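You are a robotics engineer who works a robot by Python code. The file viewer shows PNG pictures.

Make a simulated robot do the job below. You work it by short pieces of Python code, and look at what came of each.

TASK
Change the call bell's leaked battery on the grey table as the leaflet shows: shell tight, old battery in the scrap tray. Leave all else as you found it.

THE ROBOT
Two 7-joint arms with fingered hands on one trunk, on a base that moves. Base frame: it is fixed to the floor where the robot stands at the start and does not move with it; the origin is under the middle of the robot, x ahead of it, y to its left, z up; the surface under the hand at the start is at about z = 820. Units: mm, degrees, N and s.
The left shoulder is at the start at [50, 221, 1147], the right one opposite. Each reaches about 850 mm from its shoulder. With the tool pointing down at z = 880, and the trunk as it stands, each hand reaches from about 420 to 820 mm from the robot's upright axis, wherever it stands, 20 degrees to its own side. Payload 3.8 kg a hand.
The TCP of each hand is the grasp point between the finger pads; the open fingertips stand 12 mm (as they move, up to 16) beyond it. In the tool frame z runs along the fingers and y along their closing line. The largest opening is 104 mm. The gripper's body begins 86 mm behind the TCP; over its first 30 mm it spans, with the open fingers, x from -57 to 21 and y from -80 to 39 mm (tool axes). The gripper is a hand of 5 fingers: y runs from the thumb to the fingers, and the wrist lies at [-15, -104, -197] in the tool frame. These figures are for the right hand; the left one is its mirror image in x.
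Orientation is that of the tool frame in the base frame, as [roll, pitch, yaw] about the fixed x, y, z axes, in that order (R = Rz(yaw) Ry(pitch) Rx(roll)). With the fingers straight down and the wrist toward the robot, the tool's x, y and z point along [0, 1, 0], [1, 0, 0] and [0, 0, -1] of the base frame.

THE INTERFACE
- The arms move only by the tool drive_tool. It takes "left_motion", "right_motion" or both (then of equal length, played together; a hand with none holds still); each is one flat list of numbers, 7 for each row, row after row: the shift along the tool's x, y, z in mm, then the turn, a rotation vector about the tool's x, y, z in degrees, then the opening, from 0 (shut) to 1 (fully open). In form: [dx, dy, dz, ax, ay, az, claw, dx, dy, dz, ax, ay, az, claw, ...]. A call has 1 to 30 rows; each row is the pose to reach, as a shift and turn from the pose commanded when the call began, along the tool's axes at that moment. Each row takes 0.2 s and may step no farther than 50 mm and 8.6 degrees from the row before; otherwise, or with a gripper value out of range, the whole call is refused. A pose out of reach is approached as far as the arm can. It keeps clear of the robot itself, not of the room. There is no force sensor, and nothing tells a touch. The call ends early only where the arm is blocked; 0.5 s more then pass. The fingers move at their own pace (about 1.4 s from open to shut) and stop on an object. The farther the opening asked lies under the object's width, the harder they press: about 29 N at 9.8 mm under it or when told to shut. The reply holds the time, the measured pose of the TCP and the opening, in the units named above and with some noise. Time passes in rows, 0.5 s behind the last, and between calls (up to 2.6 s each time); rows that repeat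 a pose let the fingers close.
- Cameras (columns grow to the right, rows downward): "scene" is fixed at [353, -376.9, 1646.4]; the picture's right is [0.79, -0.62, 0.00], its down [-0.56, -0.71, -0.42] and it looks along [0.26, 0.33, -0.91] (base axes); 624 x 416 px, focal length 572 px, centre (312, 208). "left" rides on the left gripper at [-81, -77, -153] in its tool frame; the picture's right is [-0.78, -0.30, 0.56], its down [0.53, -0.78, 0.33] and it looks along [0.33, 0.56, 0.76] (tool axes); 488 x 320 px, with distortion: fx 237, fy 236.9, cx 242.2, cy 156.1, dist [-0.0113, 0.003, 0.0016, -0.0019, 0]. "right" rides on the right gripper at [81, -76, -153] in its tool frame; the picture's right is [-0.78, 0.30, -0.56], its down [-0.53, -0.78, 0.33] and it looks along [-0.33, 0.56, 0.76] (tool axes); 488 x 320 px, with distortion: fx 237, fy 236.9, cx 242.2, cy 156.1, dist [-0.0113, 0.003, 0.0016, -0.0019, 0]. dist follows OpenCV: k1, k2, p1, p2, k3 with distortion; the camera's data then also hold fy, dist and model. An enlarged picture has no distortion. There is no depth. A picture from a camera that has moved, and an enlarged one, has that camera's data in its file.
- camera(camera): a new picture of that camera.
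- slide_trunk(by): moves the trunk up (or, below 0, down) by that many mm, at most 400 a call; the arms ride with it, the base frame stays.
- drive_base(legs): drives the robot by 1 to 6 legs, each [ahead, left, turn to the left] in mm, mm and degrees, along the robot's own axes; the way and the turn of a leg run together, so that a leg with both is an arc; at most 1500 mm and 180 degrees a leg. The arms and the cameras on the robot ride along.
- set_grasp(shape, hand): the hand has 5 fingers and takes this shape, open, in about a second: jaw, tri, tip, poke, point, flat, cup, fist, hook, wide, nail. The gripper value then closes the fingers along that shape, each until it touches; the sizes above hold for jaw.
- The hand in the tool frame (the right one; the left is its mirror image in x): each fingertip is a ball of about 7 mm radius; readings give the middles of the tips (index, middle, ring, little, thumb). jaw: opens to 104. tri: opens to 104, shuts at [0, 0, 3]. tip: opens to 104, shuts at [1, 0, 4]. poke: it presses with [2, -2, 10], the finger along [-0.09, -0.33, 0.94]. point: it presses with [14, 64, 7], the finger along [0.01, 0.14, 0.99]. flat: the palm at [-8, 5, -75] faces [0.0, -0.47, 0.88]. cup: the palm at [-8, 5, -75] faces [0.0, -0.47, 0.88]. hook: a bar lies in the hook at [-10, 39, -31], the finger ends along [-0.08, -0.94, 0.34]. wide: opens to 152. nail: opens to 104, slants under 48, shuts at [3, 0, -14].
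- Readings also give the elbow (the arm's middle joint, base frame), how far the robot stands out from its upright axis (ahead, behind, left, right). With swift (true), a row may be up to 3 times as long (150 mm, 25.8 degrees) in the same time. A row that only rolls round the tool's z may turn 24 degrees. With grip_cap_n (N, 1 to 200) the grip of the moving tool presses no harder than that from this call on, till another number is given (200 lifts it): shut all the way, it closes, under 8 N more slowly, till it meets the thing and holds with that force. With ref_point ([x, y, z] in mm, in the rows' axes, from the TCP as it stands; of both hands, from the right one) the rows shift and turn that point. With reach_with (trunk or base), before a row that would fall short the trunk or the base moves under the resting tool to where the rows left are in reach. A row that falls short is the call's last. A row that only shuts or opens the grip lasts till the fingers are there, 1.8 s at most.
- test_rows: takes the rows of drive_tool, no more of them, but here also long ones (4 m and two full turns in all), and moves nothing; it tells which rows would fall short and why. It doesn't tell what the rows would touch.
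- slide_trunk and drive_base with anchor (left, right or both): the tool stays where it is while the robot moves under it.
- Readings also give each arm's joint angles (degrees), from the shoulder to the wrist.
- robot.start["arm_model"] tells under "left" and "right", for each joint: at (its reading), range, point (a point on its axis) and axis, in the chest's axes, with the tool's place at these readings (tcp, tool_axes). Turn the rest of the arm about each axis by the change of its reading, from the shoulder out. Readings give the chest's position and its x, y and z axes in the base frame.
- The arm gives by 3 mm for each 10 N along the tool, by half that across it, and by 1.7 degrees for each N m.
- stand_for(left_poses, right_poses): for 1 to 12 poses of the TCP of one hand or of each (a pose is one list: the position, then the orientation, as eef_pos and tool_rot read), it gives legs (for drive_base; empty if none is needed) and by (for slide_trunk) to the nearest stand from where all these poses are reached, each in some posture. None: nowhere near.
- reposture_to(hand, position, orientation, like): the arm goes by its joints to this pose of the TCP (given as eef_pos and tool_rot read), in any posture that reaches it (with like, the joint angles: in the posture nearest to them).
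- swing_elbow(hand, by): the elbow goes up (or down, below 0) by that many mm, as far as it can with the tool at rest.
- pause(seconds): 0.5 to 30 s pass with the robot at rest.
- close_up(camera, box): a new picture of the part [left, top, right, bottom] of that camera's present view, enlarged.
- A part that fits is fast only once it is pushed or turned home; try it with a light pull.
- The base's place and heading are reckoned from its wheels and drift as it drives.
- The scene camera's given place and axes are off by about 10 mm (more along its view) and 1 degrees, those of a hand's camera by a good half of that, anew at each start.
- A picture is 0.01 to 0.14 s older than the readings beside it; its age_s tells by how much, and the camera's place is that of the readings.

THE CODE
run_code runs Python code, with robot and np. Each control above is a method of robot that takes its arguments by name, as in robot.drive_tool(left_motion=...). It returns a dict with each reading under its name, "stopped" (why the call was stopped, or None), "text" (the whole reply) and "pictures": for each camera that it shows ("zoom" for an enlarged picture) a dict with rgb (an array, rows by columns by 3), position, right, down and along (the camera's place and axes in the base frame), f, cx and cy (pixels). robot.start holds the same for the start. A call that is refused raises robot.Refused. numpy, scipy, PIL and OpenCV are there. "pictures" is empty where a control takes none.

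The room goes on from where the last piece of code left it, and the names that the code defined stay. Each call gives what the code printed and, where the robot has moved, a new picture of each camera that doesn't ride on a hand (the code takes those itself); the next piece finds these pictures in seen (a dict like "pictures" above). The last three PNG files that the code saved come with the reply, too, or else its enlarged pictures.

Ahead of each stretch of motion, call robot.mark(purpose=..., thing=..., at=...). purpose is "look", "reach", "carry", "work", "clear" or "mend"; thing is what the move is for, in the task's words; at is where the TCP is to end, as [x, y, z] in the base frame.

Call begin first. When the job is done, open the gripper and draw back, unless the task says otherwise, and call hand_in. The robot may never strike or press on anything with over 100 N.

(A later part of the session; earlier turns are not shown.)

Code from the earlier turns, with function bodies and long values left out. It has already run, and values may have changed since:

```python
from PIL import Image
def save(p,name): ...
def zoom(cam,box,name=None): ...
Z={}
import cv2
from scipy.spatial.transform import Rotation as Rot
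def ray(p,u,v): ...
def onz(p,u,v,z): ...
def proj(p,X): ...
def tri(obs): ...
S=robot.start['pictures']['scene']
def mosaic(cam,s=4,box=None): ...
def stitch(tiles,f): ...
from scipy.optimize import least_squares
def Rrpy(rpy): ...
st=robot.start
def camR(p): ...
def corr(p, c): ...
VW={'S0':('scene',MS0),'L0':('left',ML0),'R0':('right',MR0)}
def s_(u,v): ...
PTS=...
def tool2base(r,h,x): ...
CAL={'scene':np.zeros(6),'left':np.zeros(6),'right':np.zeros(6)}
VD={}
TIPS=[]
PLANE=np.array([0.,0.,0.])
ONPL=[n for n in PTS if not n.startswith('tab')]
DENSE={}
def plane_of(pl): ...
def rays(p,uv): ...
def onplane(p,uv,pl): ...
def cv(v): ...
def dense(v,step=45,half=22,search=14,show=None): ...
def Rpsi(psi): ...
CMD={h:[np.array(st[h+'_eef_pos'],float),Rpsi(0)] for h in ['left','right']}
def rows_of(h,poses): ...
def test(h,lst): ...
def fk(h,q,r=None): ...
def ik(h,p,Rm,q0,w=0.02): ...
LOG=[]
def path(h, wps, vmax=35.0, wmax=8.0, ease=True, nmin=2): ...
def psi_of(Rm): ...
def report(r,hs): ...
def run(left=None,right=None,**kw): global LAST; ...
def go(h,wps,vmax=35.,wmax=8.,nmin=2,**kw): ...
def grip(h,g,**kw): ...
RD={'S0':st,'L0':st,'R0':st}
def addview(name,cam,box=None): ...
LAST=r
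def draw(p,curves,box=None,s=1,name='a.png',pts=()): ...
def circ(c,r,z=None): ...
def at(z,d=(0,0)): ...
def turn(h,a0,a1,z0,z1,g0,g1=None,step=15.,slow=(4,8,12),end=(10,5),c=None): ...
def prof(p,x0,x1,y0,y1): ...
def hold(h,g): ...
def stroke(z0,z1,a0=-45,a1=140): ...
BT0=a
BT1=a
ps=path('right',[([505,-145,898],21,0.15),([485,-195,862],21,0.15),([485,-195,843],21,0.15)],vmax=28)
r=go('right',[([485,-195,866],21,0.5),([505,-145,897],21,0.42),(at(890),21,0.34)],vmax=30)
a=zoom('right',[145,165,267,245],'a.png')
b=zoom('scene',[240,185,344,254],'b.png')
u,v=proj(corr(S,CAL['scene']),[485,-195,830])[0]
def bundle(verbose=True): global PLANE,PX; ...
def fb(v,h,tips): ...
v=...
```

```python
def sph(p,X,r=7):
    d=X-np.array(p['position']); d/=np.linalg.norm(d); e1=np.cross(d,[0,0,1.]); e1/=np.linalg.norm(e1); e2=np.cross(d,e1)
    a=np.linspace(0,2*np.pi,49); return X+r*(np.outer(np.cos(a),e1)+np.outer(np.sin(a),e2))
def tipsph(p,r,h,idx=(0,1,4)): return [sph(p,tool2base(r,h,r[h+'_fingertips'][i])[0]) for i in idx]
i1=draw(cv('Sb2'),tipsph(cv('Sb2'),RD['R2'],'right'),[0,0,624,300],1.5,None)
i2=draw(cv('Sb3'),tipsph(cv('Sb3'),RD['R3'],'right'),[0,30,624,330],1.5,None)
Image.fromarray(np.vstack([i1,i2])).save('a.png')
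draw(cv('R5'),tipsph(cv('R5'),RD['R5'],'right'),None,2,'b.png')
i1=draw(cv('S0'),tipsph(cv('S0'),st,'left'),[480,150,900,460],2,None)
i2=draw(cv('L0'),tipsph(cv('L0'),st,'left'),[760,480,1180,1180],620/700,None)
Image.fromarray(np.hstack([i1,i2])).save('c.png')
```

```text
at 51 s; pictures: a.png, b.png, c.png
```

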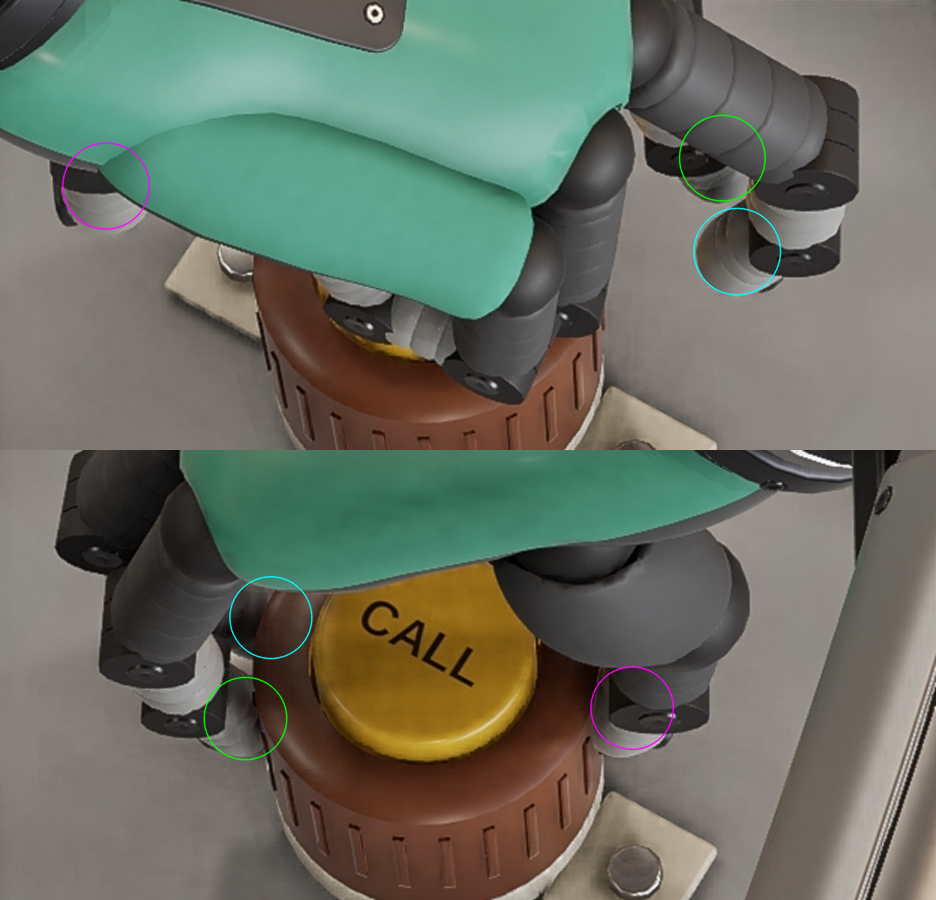

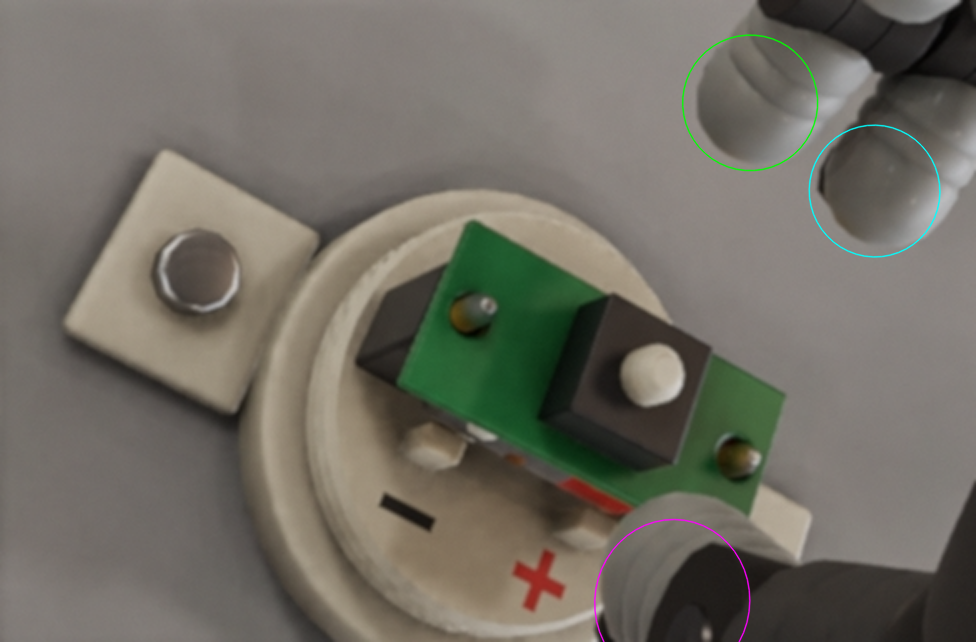

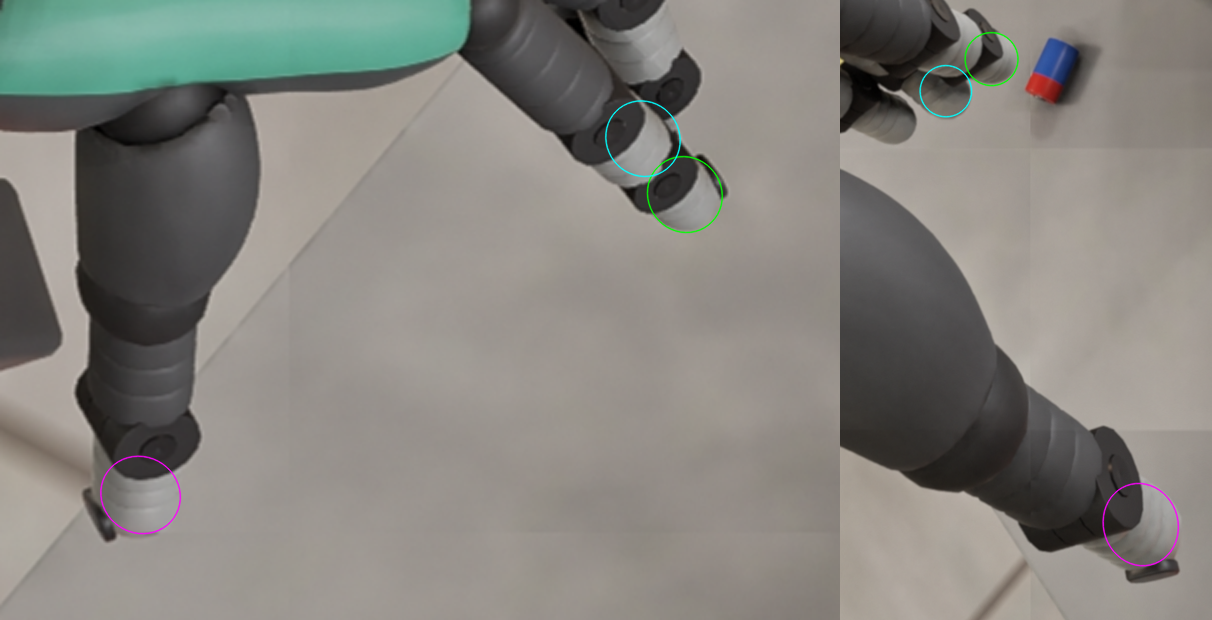

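```python
BD=np.array([528.3,-88.2])
def bd(z,d=(0,0)): return np.array([BD[0]+d[0],BD[1]+d[1],z])
robot.mark(purpose='reach',thing='board of the call bell',at=[528.3,-88.2,857.4])
r=run(right=[(bd(z),Rpsi(21.3),0.32) for z in (882,871,862,858,857.4)]+[(bd(857.4),Rpsi(21.3),0.0)],grip_cap_n=18)
print(r['right_fingertips'])
a=zoom('right',[175,165,267,225],'a.png'); b=zoom('scene',[240,185,344,254],'b.png')
```

```text
right t 53.8 pos [527.6 -88.3 857.9] err [-0.7 -0.1  0.5] psi 21.5 rerr [-0.06 -0.13  0.2 ] w 15.3 stopped None
[[8.1, 14.0, 3.1], [-7.9, 14.5, 3.3], [-25.0, -6.8, -60.6], [-36.3, -7.7, -65.3], [0.7, -14.8, 2.7]]
at 54 s; pictures: scene, a.png, b.png
```

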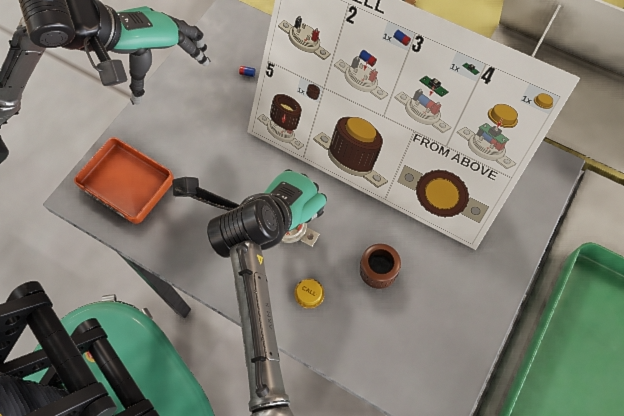

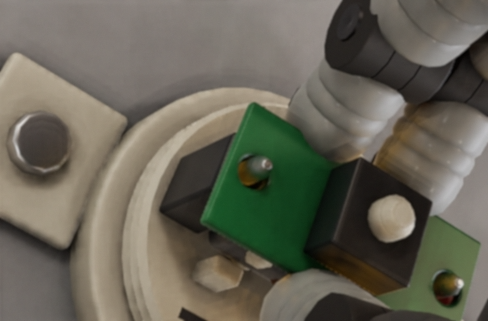

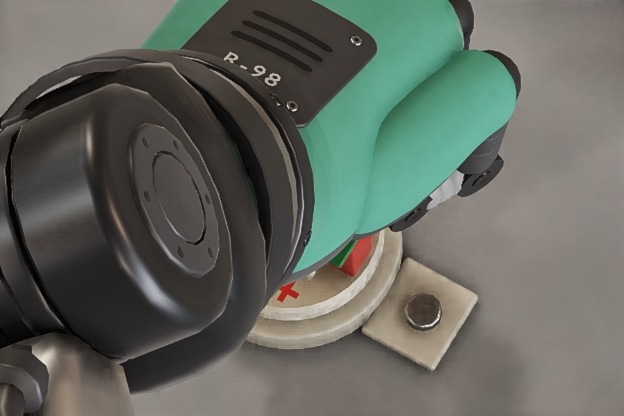

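```python
BD0=a; RD['BD0']=LAST
robot.mark(purpose='work',thing='board of the call bell',at=[528.3,-88.2,872])
r=run(right=[(bd(z),Rpsi(21.3),0.0) for z in (859,861.5,864,867,870,872)])
print(r['right_fingertips'])
a=zoom('right',[175,165,267,225],'a.png'); b=zoom('scene',[240,185,344,254],'b.png'); c=zoom('right',[150,165,272,245],'c.png')
```

```text
right t 55.5 pos [527.9 -87.5 872.4] err [-0.4  0.7  0.4] psi 21.5 rerr [-0.06 -0.13  0.2 ] w 15.3 stopped None
[[8.1, 14.0, 3.1], [-7.9, 14.5, 3.3], [-25.0, -4.2, -66.2], [-37.3, -5.0, -71.0], [0.7, -14.8, 2.7]]
at 56 s; pictures: scene, a.png, b.png, c.png
```

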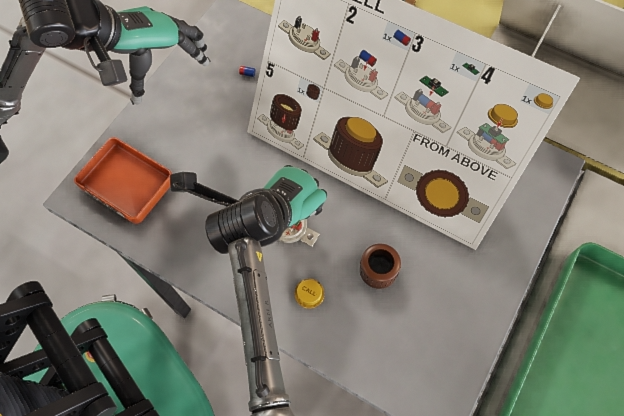

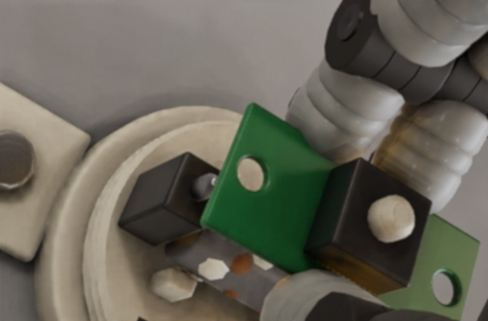

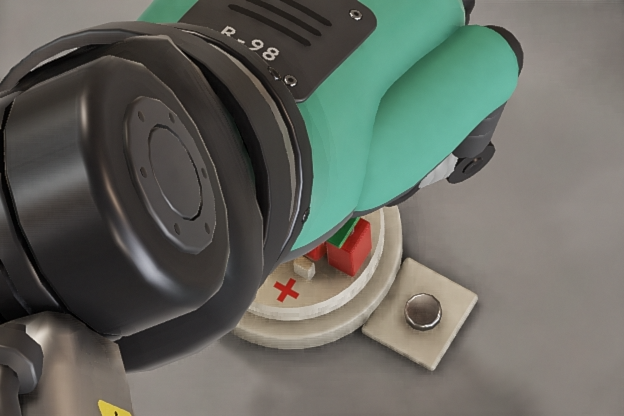

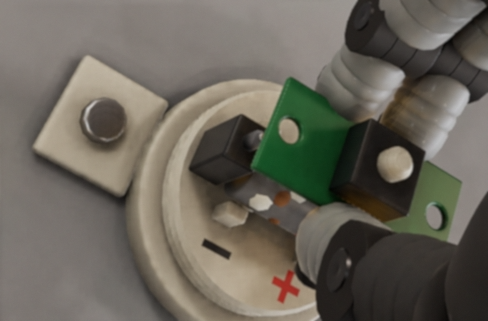

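```python
BD1=a; BD1c=c; RD['BD1']=LAST
def Rt(psi,tx=0,ty=0): return Rpsi(psi)@Rot.from_rotvec(np.radians([tx,ty,0])).as_matrix()
def test2(h,lst):
    r=robot.test_rows(**{h+'_motion':rows_of(h,[(p,Rm,1) for p,Rm in lst])}); print(r['text'].split('\n')[0])
for tx,ty in [(0,0),(5,0),(-5,0),(10,0),(-10,0),(0,10),(0,-10),(0,20),(0,-20)]:
    Rm=Rt(-159,tx,ty); w=at(849)+Rm@[15,-104,-197]
    print(tx,ty,w.round(),round(np.linalg.norm(w-[50,221,1147])),end=' ')
    test2('left',[(np.array([540,60,920]),Rpsi(-40)),(at(880),Rpsi(-100)),(at(870),Rpsi(-130)),(at(870),Rm),(at(849),Rm)])
```

```text
0 0 [ 630.  -65. 1046.] 655 left hand would fall short: row 4, 5 (row 4: the arm is stretched; short by 1.0 mm and 19.0 degrees; the last pose is in reach with the trunk moved by -200.0 mm; with reach_with the robot looks for a place from which the rows are in reach)
5 0 [ 614.  -71. 1054.] 642 left hand would fall short: row 4, 5 (row 4: the arm is stretched; short by 2.0 mm and 15.0 degrees; the last pose is in reach with the trunk moved by -50.0 mm; with reach_with the robot looks for a place from which the rows are in reach)
-5 0 [ 646.  -59. 1036.] 668 left hand would fall short: row 4, 5 (row 4: the arm is stretched; short by 1.0 mm and 22.0 degrees; the last pose is in reach with the trunk moved by -150.0 mm; with reach_with the robot looks for a place from which the rows are in reach)
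10 0 [ 597.  -78. 1061.] 629 left hand would fall short: row 5 (row 5: joint 2 at its end (1 is at the shoulder); short by 21.0 mm and 0.0 degrees; the last pose is in reach with the trunk moved by -50.0 mm; with reach_with the robot looks for a place from which the rows are in reach)
-10 0 [ 661.  -53. 1025.] 681 left hand would fall short: row 4, 5 (row 4: the arm is stretched; short by 1.0 mm and 25.0 degrees; the last pose is in reach with the trunk moved by -150.0 mm; with reach_with the robot looks for a place from which the rows are in reach)
0 10 [ 618.  -33. 1046.] 630 left hand would fall short: row 4, 5 (row 4: the arm is stretched; short by 2.0 mm and 3.0 degrees; the last pose is in reach with the trunk moved by -50.0 mm; with reach_with the robot looks for a place from which the rows are in reach)
0 -10 [ 642.  -97. 1040.] 681 left hand would fall short: row 4, 5 (row 4: the arm is stretched; short by 2.0 mm and 25.0 degrees; the last pose is in reach with the trunk moved by -200.0 mm; with reach_with the robot looks for a place from which the rows are in reach)
0 20 [ 606.   -1. 1039.] 608 every row is in reach
0 -20 [ 654. -127. 1029.] 707 left hand would fall short: row 4, 5 (row 4: the arm is stretched; short by 1.0 mm and 32.0 degrees; no clear posture reaches the last pose from here; it does with the base 100.0 mm ahead and 0.0 to the left and the trunk moved by -150.0; with reach_with the robot looks for a place from which the rows are in reach)
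at 56 s; pictures: scene
```

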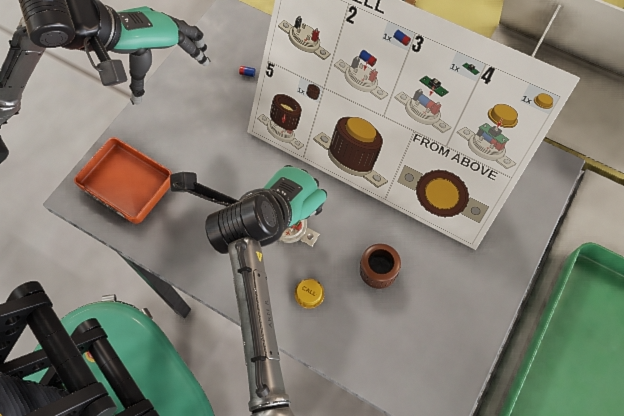

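```python
errs=np.array([np.array(l['left_eef_pos']) for l in LOG]); print(errs.mean(0),errs.std(0), np.mean([l['left_tool_rot'][2] for l in LOG]))
CMD['left'][0]=errs.mean(0)
robot.mark(purpose='reach',thing='old battery',at=[527.7,-88.4,849])
r=robot.set_grasp(shape='tip',hand='left'); LAST=r
pr=path('right',[(bd(895,(3,-8)),24,0.),([585,-275,908],70,0.)],vmax=32)
pl=[(CMD['left'][0],CMD['left'][1],1.)]*3+path('left',[([515,45,925],8,0.5)],vmax=26)
r=run(left=pl,right=pr)
print(r['left_fingertips'],r['left_joint angles'],r['left_elbow'])
Z['old']=zoom('scene',[240,185,344,254],'b.png')
m=addview('L1','left'); save(m,'a.png')
u,v=proj(corr(robot.camera(camera='right')['pictures']['right'],CAL['right']),at(845))[0]; print(u,v)
Z['oldR']=zoom('right',[max(0,u-41),v-27,max(0,u-41)+82,v+27],'c.png'); RD['oldR']=LAST
```

```text
[507.27 163.78 956.6 ] [0.28 0.51 0.26] 89.90000000000002
left t 58.7 pos [515.2  46.  924.8] err [ 0.2  1.  -0.2] psi 8.2 rerr [ 0.21 -0.07  0.2 ] w 55.9 stopped None
right t 58.7 pos [ 583.9 -276.   907.5] err [-1.1 -1.  -0.5] psi 70.4 rerr [-0.09  0.03  0.4 ] w 15.3 stopped None
[[0.3, 33.3, 4.5], [8.8, -3.0, -47.1], [24.8, -7.2, -55.6], [36.1, -7.7, -62.3], [0.1, -35.9, 3.1]] [45.7, 10.9, -39.0, 111.3, 5.3, -108.1, 47.1] [247.0, 258.2, 930.8]
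175.05623222535286 51.363574995163546
at 59 s; pictures: scene, b.png, a.png, c.png
```

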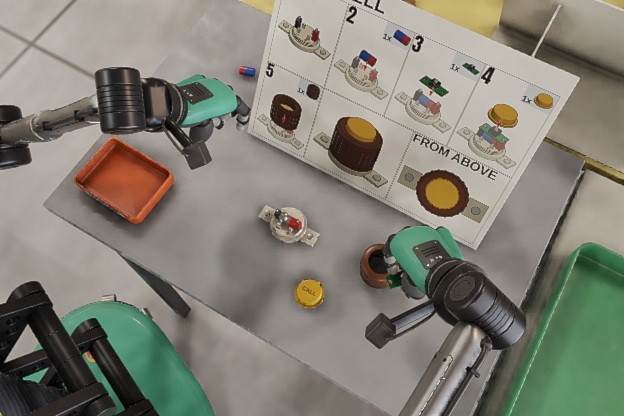

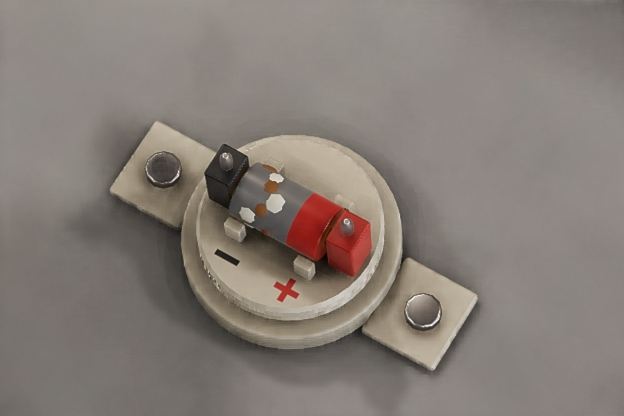

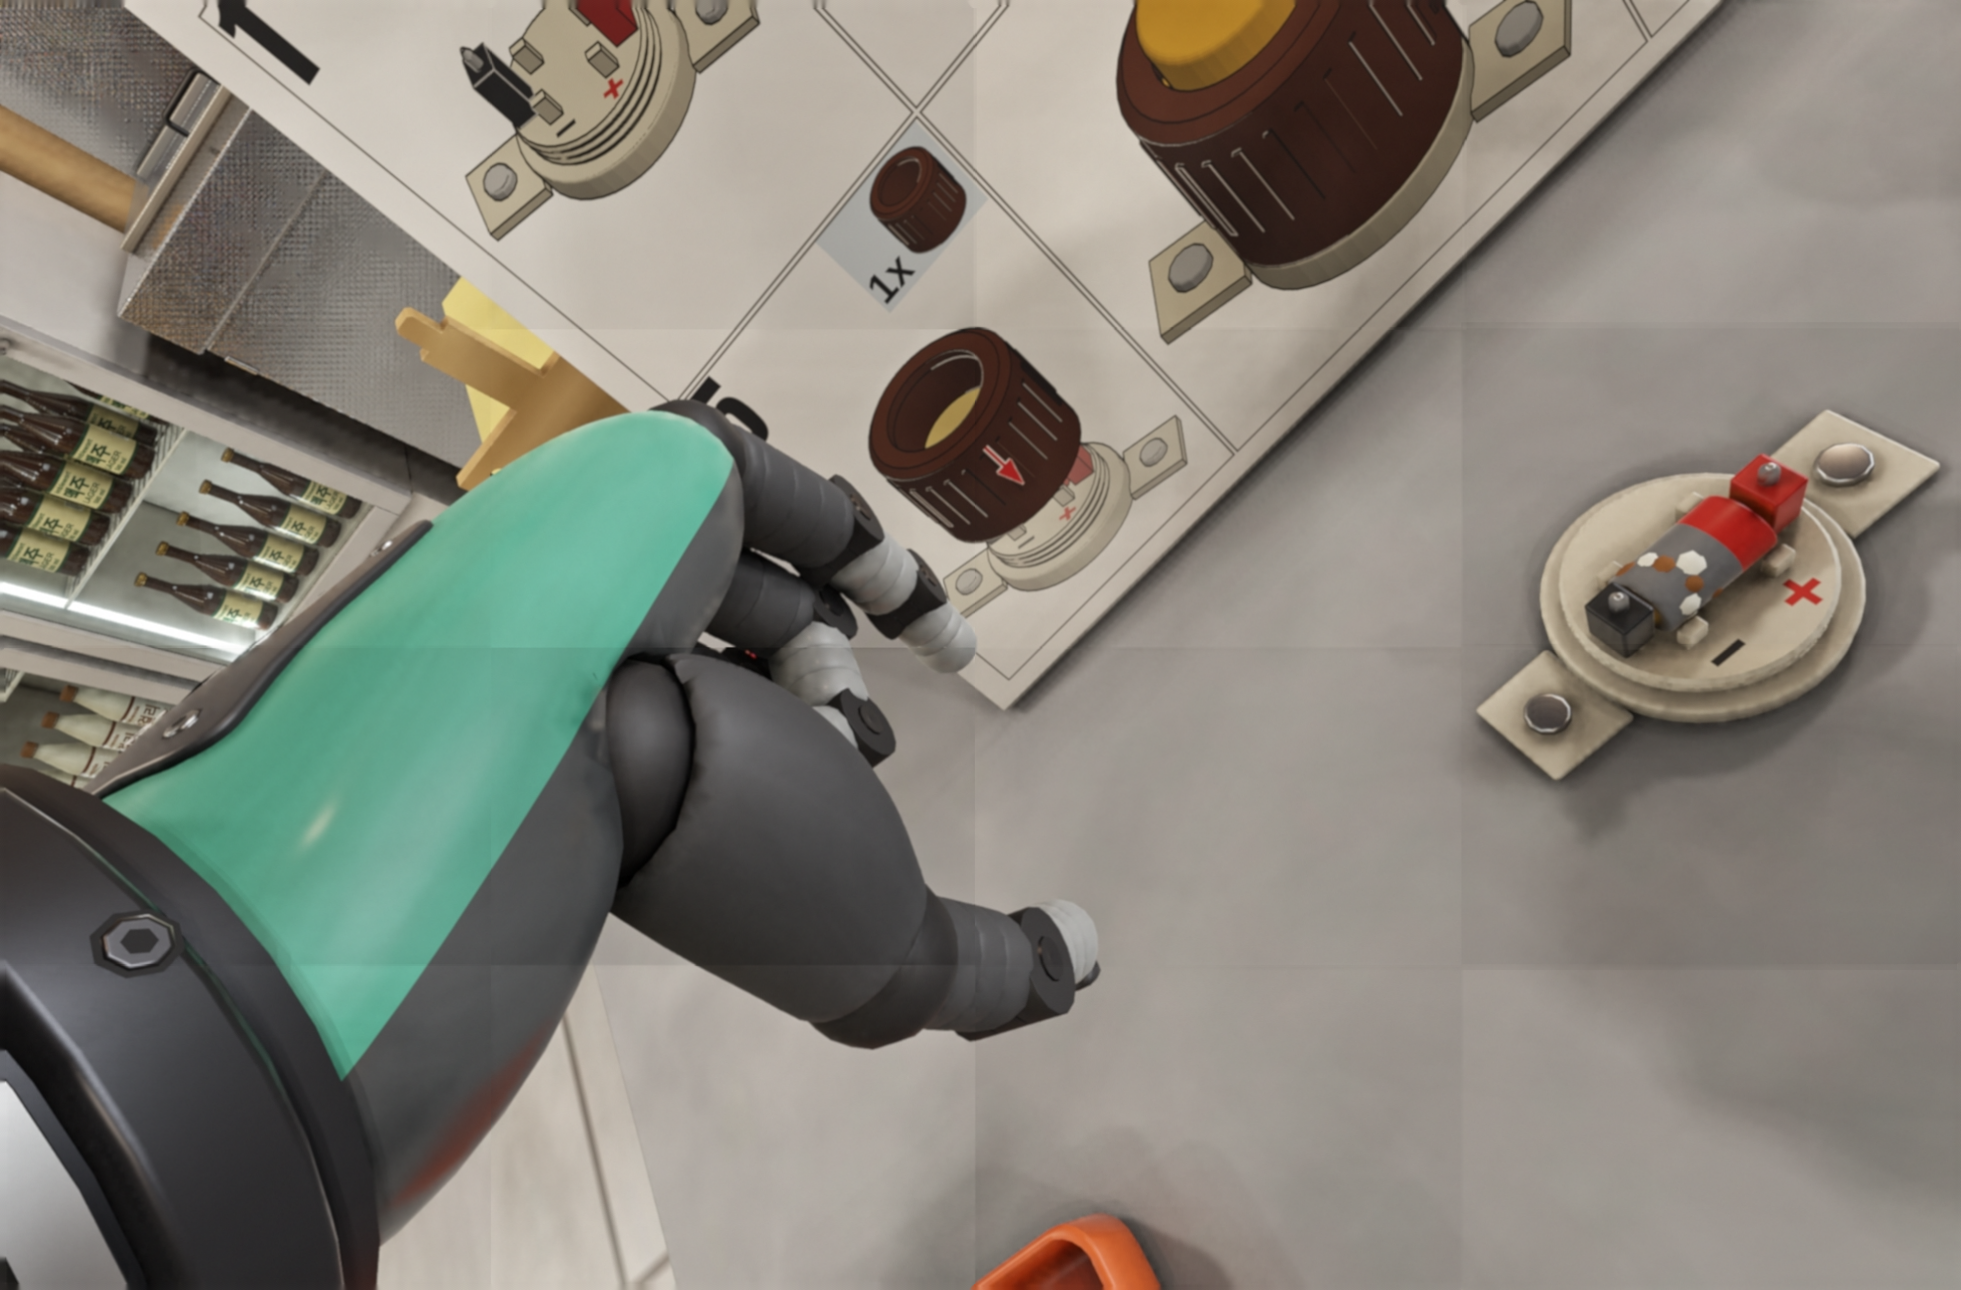

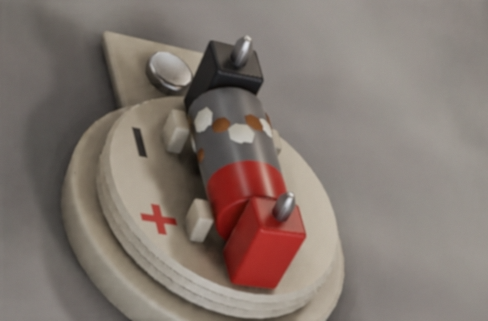

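```python
VW['Sold']=('scene',Z['old']); VW['oldR']=('right',Z['oldR'])
dense('L1',search=20)
PTS['tabLf']+=[('L1',1477,711),('oldR',104,31)]; PTS['tabLn']+=[('L1',1556,780)]
PTS['tabRf']+=[('L1',1828,409)]; PTS['tabRn']+=[('L1',1941,466)]
PTS['minus']+=[('L1',1728,652),('oldR',140,142)]; PTS['plus']+=[('L1',1802,591),('oldR',158.5,219)]
PTS['scL']+=[('L1',1548,712),('oldR',171,68)]
PTS['pinL']=[('Sold',226,155.5),('L1',1617,597),('oldR',247,37.5),('R5',244,152)]
PTS['pinR']=[('Sold',347,221.5),('L1',1770,467),('oldR',292,194),('R5',378,228)]
PTS['spot']=[('Sold',275,203),('L1',1691,562),('oldR',242,133)]
fb('L1','left',{0:(946,644)})
bundle()
Z['oldL']=zoom('left',[380,100,462,180],'a.png')
for v in ['L0','L1','oldR']: print(v,VD[v])
```

```text
L1 40 40 shift [2.99 1.36]
scene [  1.84  -2.14 -14.1   -1.    -0.33   0.61]
left [-2.91  5.71 -1.78 -0.45 -0.12  0.53]
right [-0.76 -3.13  4.12  0.27  0.22  0.17]
{'prior': 0.74, 'vd': 0.46, 'tips': 0.67, 'pts': 5.84, 'dL0': 0.51, 'dR0': 0.25, 'dR1': 0.25, 'dR2': 0.68, 'dR4': 0.26, 'dL1': 0.53, 'lev': 0.31}
tabRf [ 556.41 -130.99  822.18]
tabLf [520.4  -37.52 822.7 ]
tabRn [ 534.38 -139.09  821.69]
tabLn [498.99 -45.9  821.6 ]
C [524.73 -80.14 879.15]
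Lb [529.56 -99.83 878.46]
minus [509.22 -85.87 835.57]
plus [ 515.56 -102.72  835.66]
bLf [528.63 -64.28 853.79]
bLn [510.34 -71.45 853.33]
bRf [ 545.12 -105.15  854.38]
stem [527.8  -88.16 865.09]
scL [513.44 -51.   824.96]
pinL [521.44 -71.4  858.38]
pinR [ 534.34 -105.24  858.72]
spot [525.23 -86.91 850.19]
L0 [-0.04 -0.1  -0.05  0.01  0.07 -0.  ]
L1 [-0.04  0.25  0.02 -0.04 -0.08  0.04]
oldR [-0.3  -0.55 -0.08 -0.07  0.04  0.12]
at 59 s; pictures: a.png
```

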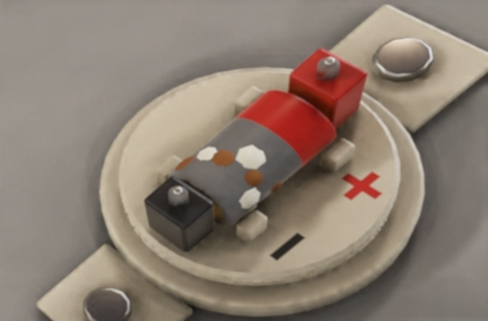

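```python
PTS['tabLf']=[o for o in PTS['tabLf'] if o[0]!='oldR']; PTS['tabLn'].append(('oldR',104,31))
bundle()
def cp(p,cam,view=None): return corr(p,CAL[cam]+(VD[view] if view else 0))
C0=(PX['pinL']+PX['pinR'])/2; U=PX['pinL']-PX['pinR']; U[2]=0; U/=np.linalg.norm(U); V=np.array([U[1],-U[0],0]); print(C0,np.degrees(np.arctan2(V[1],V[0])))
def loc(u,v,z): return np.array([C0[0],C0[1],0])+u*U+v*V+[0,0,z]
def cyl(c,ax,L,r,extra=()):
    ax=np.array(ax,float);ax/=np.linalg.norm(ax); e1=np.cross(ax,[0,0,1.]);e1/=np.linalg.norm(e1);e2=np.cross(ax,e1)
    a=np.linspace(0,2*np.pi,49); ring=r*(np.outer(np.cos(a),e1)+np.outer(np.sin(a),e2))
    return [np.array(c)+ax*s+ring for s in (L/2,-L/2)+tuple(extra)]
def boxw(u0,u1,v0,v1,z0,z1):
    c=[(u0,v0),(u1,v0),(u1,v1),(u0,v1)]
    o=[loc(*c[i%4],z0) for i in range(5)]
    for i in range(4): o+=[loc(*c[i],z1),loc(*c[i],z0),loc(*c[i],z1)]
    return np.array(o+[loc(*c[0],z1)])
cs=cyl(loc(0,0,843),U,25,7.5,(-4,))+[boxw(14,22,-4.5,4.5,835.6,852),boxw(-22,-14,-4.5,4.5,835.6,852),boxw(7.5,11.5,-11,-8,835.6,841.6),boxw(-11.5,-7.5,-11,-8,835.6,841.6)]
i1=draw(cv('Sold'),cs,[190,120,400,320],3,None); i2=draw(cp(Z['oldL'],'left','L1'),cs,[130,30,390,280],2.4,None); i3=draw(cv('oldR'),cs,[140,20,330,310],600/290,None)
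Image.fromarray(np.hstack([i1,i2,i3[:600]])).save('a.png')
```

```text
scene [  1.05  -1.41 -13.79  -0.95  -0.29   0.61]
left [-2.72  5.95 -1.85 -0.38 -0.17  0.53]
right [-0.69 -2.84  4.03  0.35  0.23  0.2 ]
{'prior': 0.73, 'vd': 0.43, 'tips': 0.66, 'pts': 0.68, 'dL0': 0.51, 'dR0': 0.25, 'dR1': 0.25, 'dR2': 0.68, 'dR4': 0.27, 'dL1': 0.53, 'lev': 0.23}
tabRf [ 556.36 -130.93  822.41]
tabLf [520.81 -37.58 821.95]
tabRn [ 534.34 -139.02  821.89]
tabLn [498.99 -45.89 821.87]
C [524.66 -80.13 879.25]
Lb [529.48 -99.8  878.6 ]
minus [509.08 -85.81 836.04]
plus [ 515.43 -102.65  836.06]
bLf [528.55 -64.29 854.06]
bLn [510.27 -71.46 853.59]
bRf [ 545.03 -105.13  854.63]
stem [527.7  -88.16 865.35]
scL [513.3  -50.97 825.52]
pinL [521.21 -71.38 858.92]
pinR [ 534.16 -105.16  859.14]
spot [525.02 -86.85 850.68]
[527.68 -88.27 859.03] 20.962939281021534
at 59 s; pictures: a.png
```

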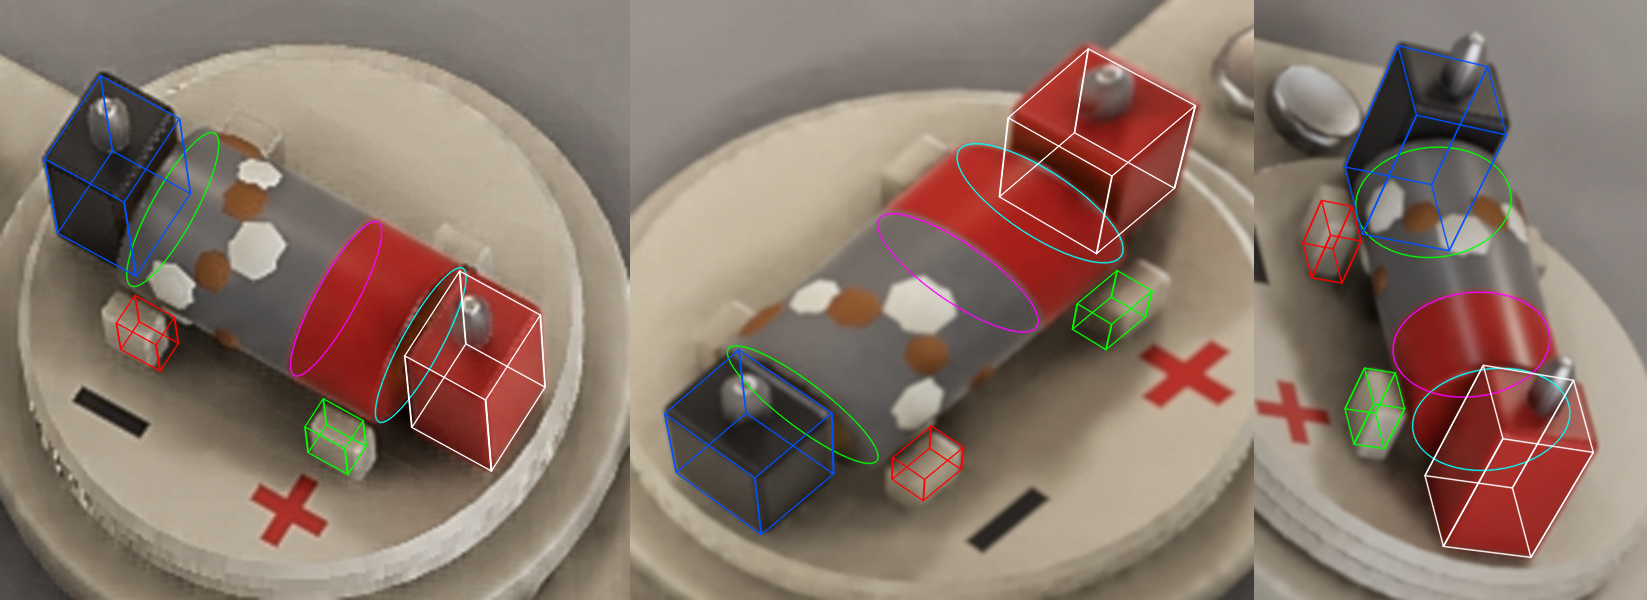

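```python
CMD['left'][0]=CMD['left'][0]+[0.1,0.5,0]
robot.mark(purpose='reach',thing='old battery',at=[527.7,-88.3,848.5])
r=go('left',[([522,-40,905],17,0.36),(loc(0,0,872),21,0.29)],vmax=28)
print(r['left_fingertips'],r['left_joint angles'],r['left_elbow'])
def look3(tag,zc=848):
    global Z
    Z[tag+'S']=zoom('scene',[240,175,344,244])
    Z[tag+'R']=zoom('right',[134,14,216,68]); Z[tag+'L']=zoom('left',[200,150,302,217]); RD[tag]=LAST
look3('o1')
def show3(tag,cs,h='left',idx=(0,4),name='a.png'):
    ims=[]
    for cam,kx in [('scene','S'),('left','L'),('right','R')]:
        p=cp(Z[tag+kx],cam,'oldR' if (cam=='right' and h=='left') else None)
        im=draw(p,cs+tipsph(p,RD[tag],h,idx),None,1.,None); ims.append(cv2.resize(im,(730,480),interpolation=cv2.INTER_CUBIC))
    Image.fromarray(np.vstack([np.hstack(ims[:2]),np.hstack([ims[2],np.zeros_like(ims[2])])])).save(name)
show3('o1',cyl(loc(0.3,0,843.3),U,26,7.5))
```

```text
left t 60.6 pos [527.6 -89.  872.2] err [-0.08 -0.73  0.2 ] psi 21.0 rerr [ 0.26 -0.12 -0.  ] w 28.5 stopped None
[[-1.0, 22.1, 4.5], [8.8, -3.9, -46.8], [24.8, -7.2, -55.6], [36.1, -7.7, -62.3], [0.2, -23.3, 2.9]] [64.2, -2.2, -65.7, 82.2, 12.7, -104.5, 81.5] [298.6, 183.4, 994.1]
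at 61 s; pictures: scene, a.png
```

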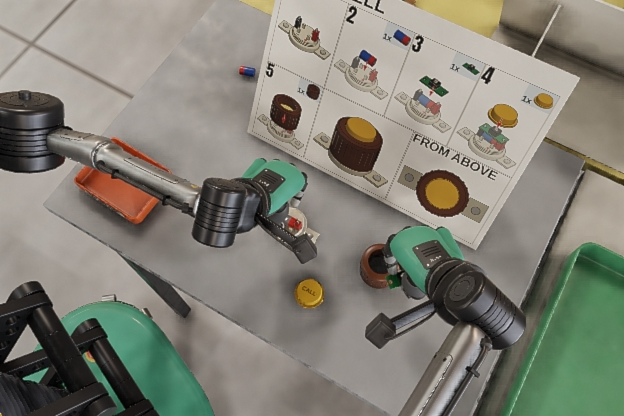

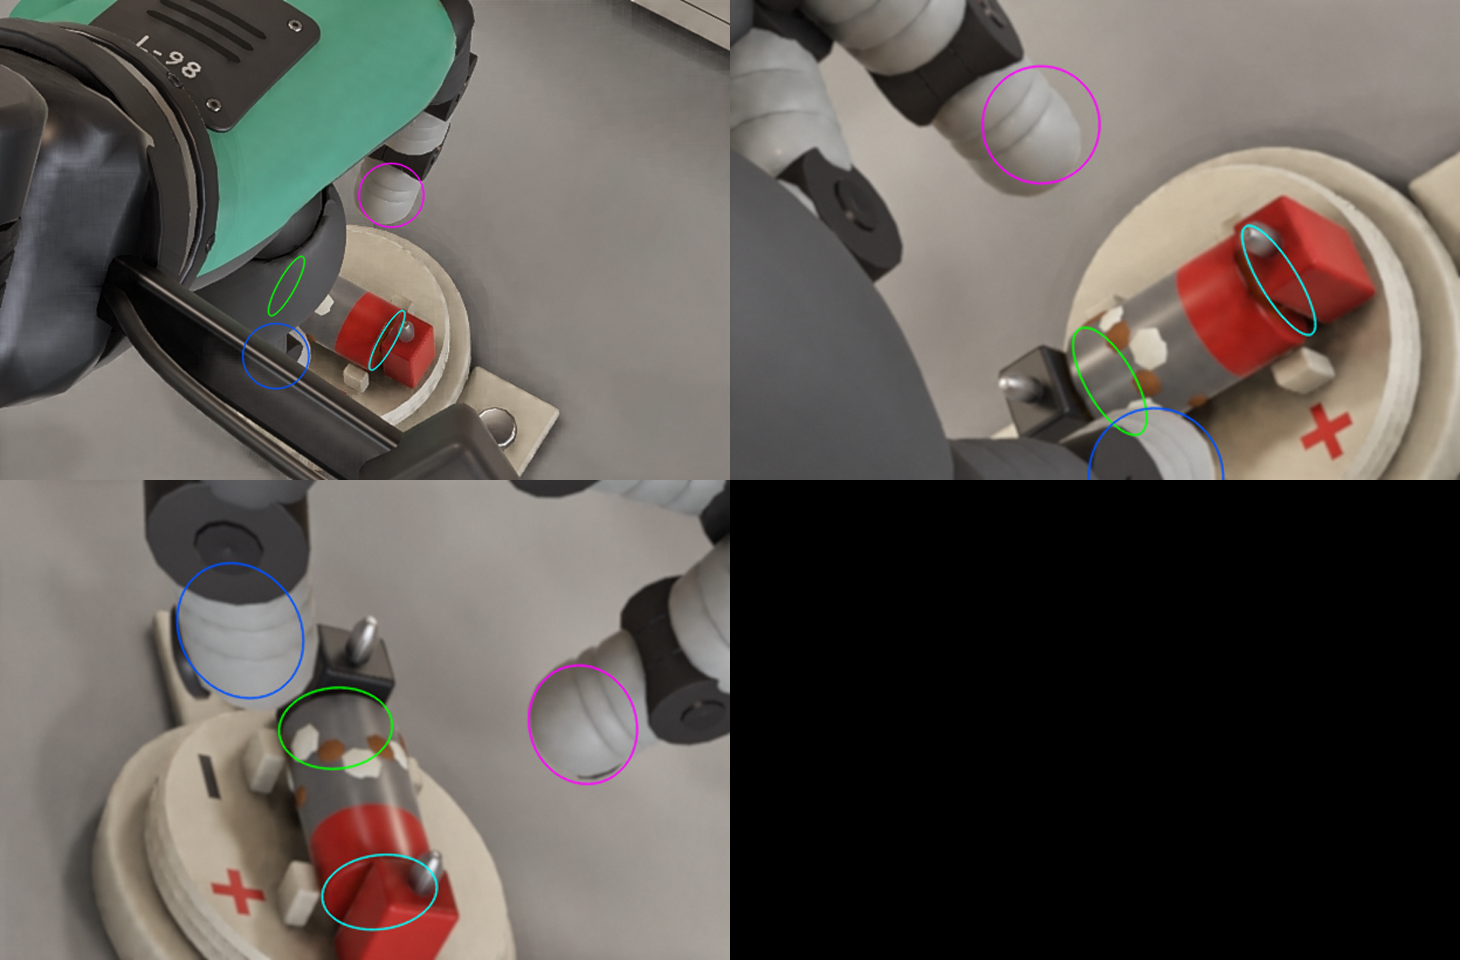

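```python
def withpose(p,q):
    o=dict(p); o.update({a:q[a] for a in ['position','right','down','along']}); return o
def pin(p,obs,sig=(.8,.8,.8,.15,.15,.15)):
    def f(x):
        q=corr(p,x); return np.concatenate([x/np.array(sig)]+[(proj(q,PX[n] if isinstance(n,str) else n)[0]-[u,v])/1. for n,u,v in obs])
    s=least_squares(f,np.zeros(6)); print('pin',s.x,'base shift',camR(p)@s.x[:3],'res',s.fun[6:]); return corr(p,s.x)
sL=488/730; sS=624/730
pL=pin(cp(Z['o1L'],'left'),[('plus',(1326-730)*sL,431*321/480),('spot',(1150-730)*sL,348*321/480),('pinL',(1003-730)*sL,383*321/480)])
pR=withpose(Z['o1R'],cv('oldR')); print(proj(pR,[PX['plus'],PX['minus'],PX['pinL']])*730/488)
pS=cp(Z['o1S'],'scene')
X,e=tri([(pL,(1027-730)*sL,141*321/480),(pR,584*sL,(722-480)*321/480),(pS,388*sS,194*416/480)]); print('index',(X-C0)@U,(X-C0)@V,X[2],e)
X=tool2base(LAST,'left',LAST['left_fingertips']); print((X-C0)@U,(X-C0)@V,X[:,2])
X,e=tri([(pR,246*sL,(640-480)*321/480),(pL,(1155-730)*sL,475*321/480)]); print('thumb',(X-C0)@U,(X-C0)@V,X[2],e)
```

```text
pin [ 0.53 -0.51 -0.15  0.06  0.08  0.  ] base shift [ 0.41 -0.63 -0.02] res [ 0.69  0.62 -1.02 -0.54  0.49 -0.23]
[[238.49 419.01]
 [210.5  304.45]
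 [371.76 149.33]]
index -1.2495356494274377 20.404201836682283 870.0416774766483 [np.float64(0.6342042020755411), np.float64(0.27985434760527), np.float64(0.46411709710954774)]
[-1.62  7.98 23.95 35.22 -0.46] [ 21.78  -4.41  -7.75  -8.28 -23.63] [867.77 919.02 927.86 934.6  869.22]
thumb -3.3496344766732937 -25.137201197692267 873.2022215162635 [np.float64(0.4029766910509965), np.float64(0.40297669105075945)]
at 61 s; pictures: none, as the robot has not moved
```

```python
pR=pin(pR,[('plus',238*sL,411*321/480),('minus',210*sL,296*321/480),('pinL',370*sL,139*321/480),('pinR',438*sL,373*321/480),('spot',362*sL,283*321/480)])
X,e=tri([(pL,(1027-730)*sL,141*321/480),(pR,584*sL,(722-480)*321/480),(pS,388*sS,194*416/480)]); print('index',(X-C0)@U,(X-C0)@V,X[2],e)
X,e=tri([(pR,246*sL,(640-480)*321/480),(pL,(1155-730)*sL,475*321/480)]); print('thumb',(X-C0)@U,(X-C0)@V,X[2],e)
PR_WAIT=pR
```

```text
pin [-0.2   0.41  0.36 -0.11 -0.01  0.05] base shift [ 0.12 -0.22 -0.52] res [-0.   -0.28 -0.16 -0.13  0.76  0.66 -1.04  0.39  0.41 -0.53]
index -0.6903668685601961 21.32411818329139 868.2443646524196 [np.float64(0.5176279799990157), np.float64(0.25681459465633205), np.float64(0.3118275672946547)]
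thumb -2.1451694042310416 -24.098394396619373 870.6630894853869 [np.float64(0.3256067496046407), np.float64(0.3256067496045455)]
at 61 s; pictures: none, as the robot has not moved
```

```python
robot.mark(purpose='reach',thing='old battery',at=[528.1,-87.1,848.3])
r=run(left=[(loc(1.0,0.8,z),Rpsi(21),0.27) for z in (866,857,850.5,848.3)]+[(loc(1.0,0.8,848.3),Rpsi(21),0.)],grip_cap_n=20)
print(r['left_fingertips'])
def look3(tag):
    Z[tag+'S']=zoom('scene',[240,175,344,244])
    Z[tag+'R']=zoom('right',[134,14,216,68]); Z[tag+'L']=zoom('left',[220,155,302,209]); RD[tag]=LAST
    ims=[cv2.resize(np.array(Z[tag+x]['rgb']),(732,481),interpolation=cv2.INTER_CUBIC) for x in 'SLR']
    Image.fromarray(np.vstack([np.hstack(ims[1:]),np.hstack([ims[0],np.zeros_like(ims[0])])])).save('a.png')
look3('o2')
```

```text
left t 62.6 pos [527.4 -87.1 848.6] err [-0.67 -0.05  0.3 ] psi 20.9 rerr [ 0.09  0.04 -0.1 ] w 18.1 stopped None
[[-0.5, 12.3, 4.0], [8.0, -3.3, -50.3], [25.1, -6.8, -58.4], [35.5, -7.9, -64.4], [0.1, -13.1, 1.5]]
at 63 s; pictures: scene, a.png
```

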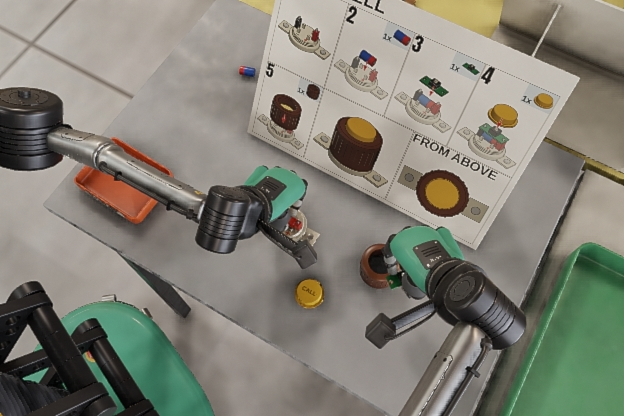

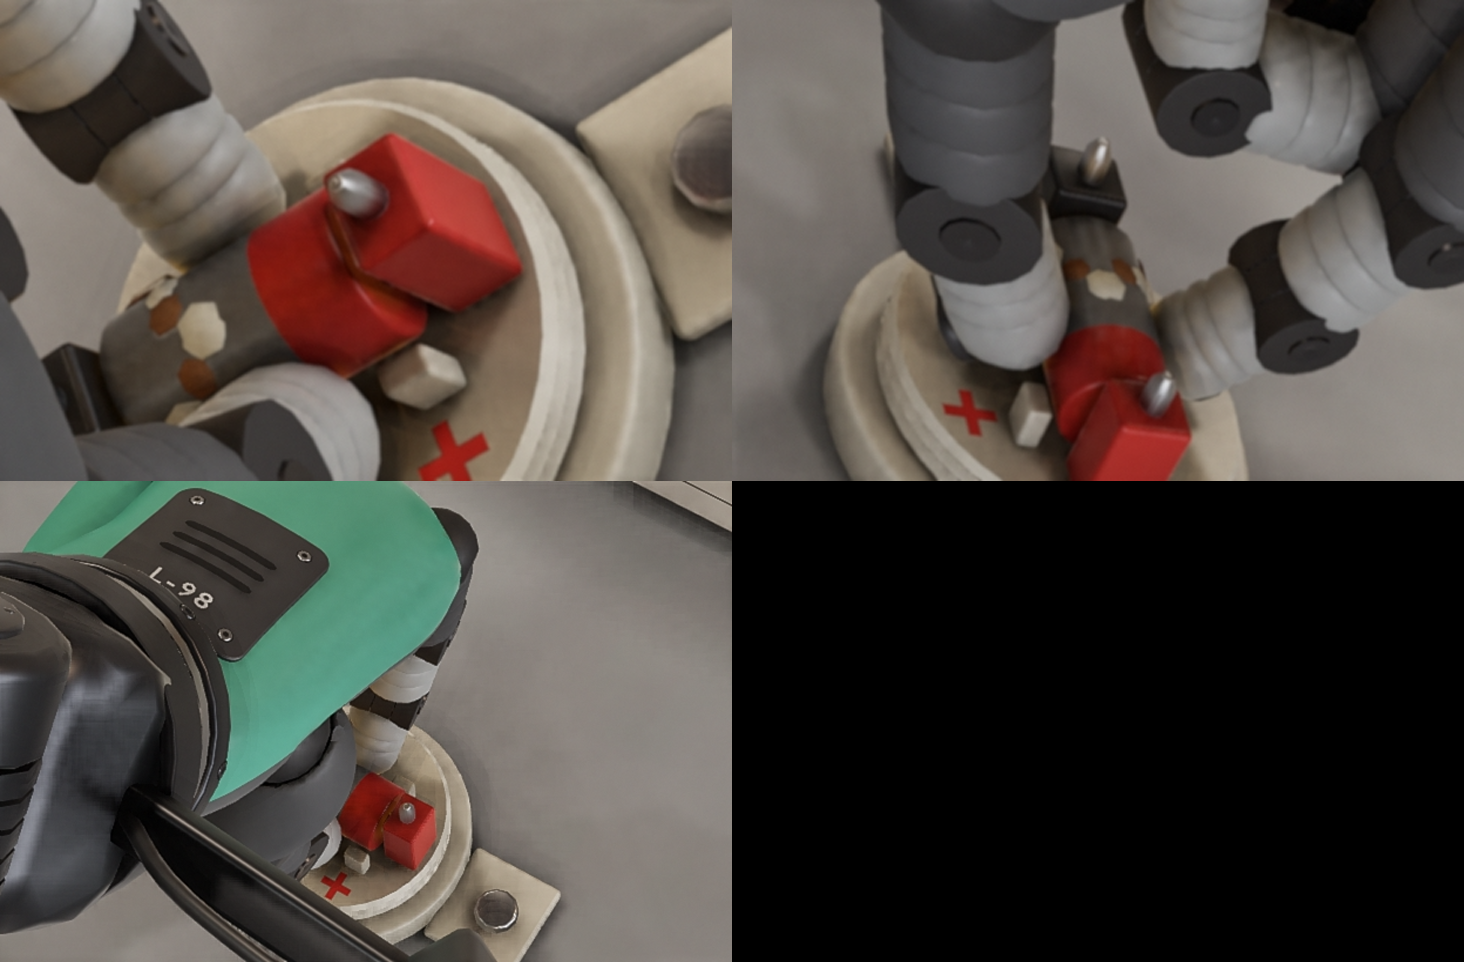

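```python
robot.mark(purpose='work',thing='old battery',at=[528.1,-87.1,872])
r=run(left=[(loc(1.0,0.8,z),Rpsi(21),0.) for z in (850,853,857,862,868,872)])
print(r['left_fingertips'])
look3('o3')
```

```text
left t 64.3 pos [527.2 -86.  872.1] err [-0.87  1.05  0.1 ] psi 20.9 rerr [ 0.09  0.04 -0.1 ] w 5.9 stopped None
[[-0.8, 8.5, 3.6], [10.1, -3.8, -50.9], [25.1, -6.8, -58.4], [35.1, -8.0, -65.4], [1.2, -7.5, 1.7]]
at 64 s; pictures: scene, a.png
```

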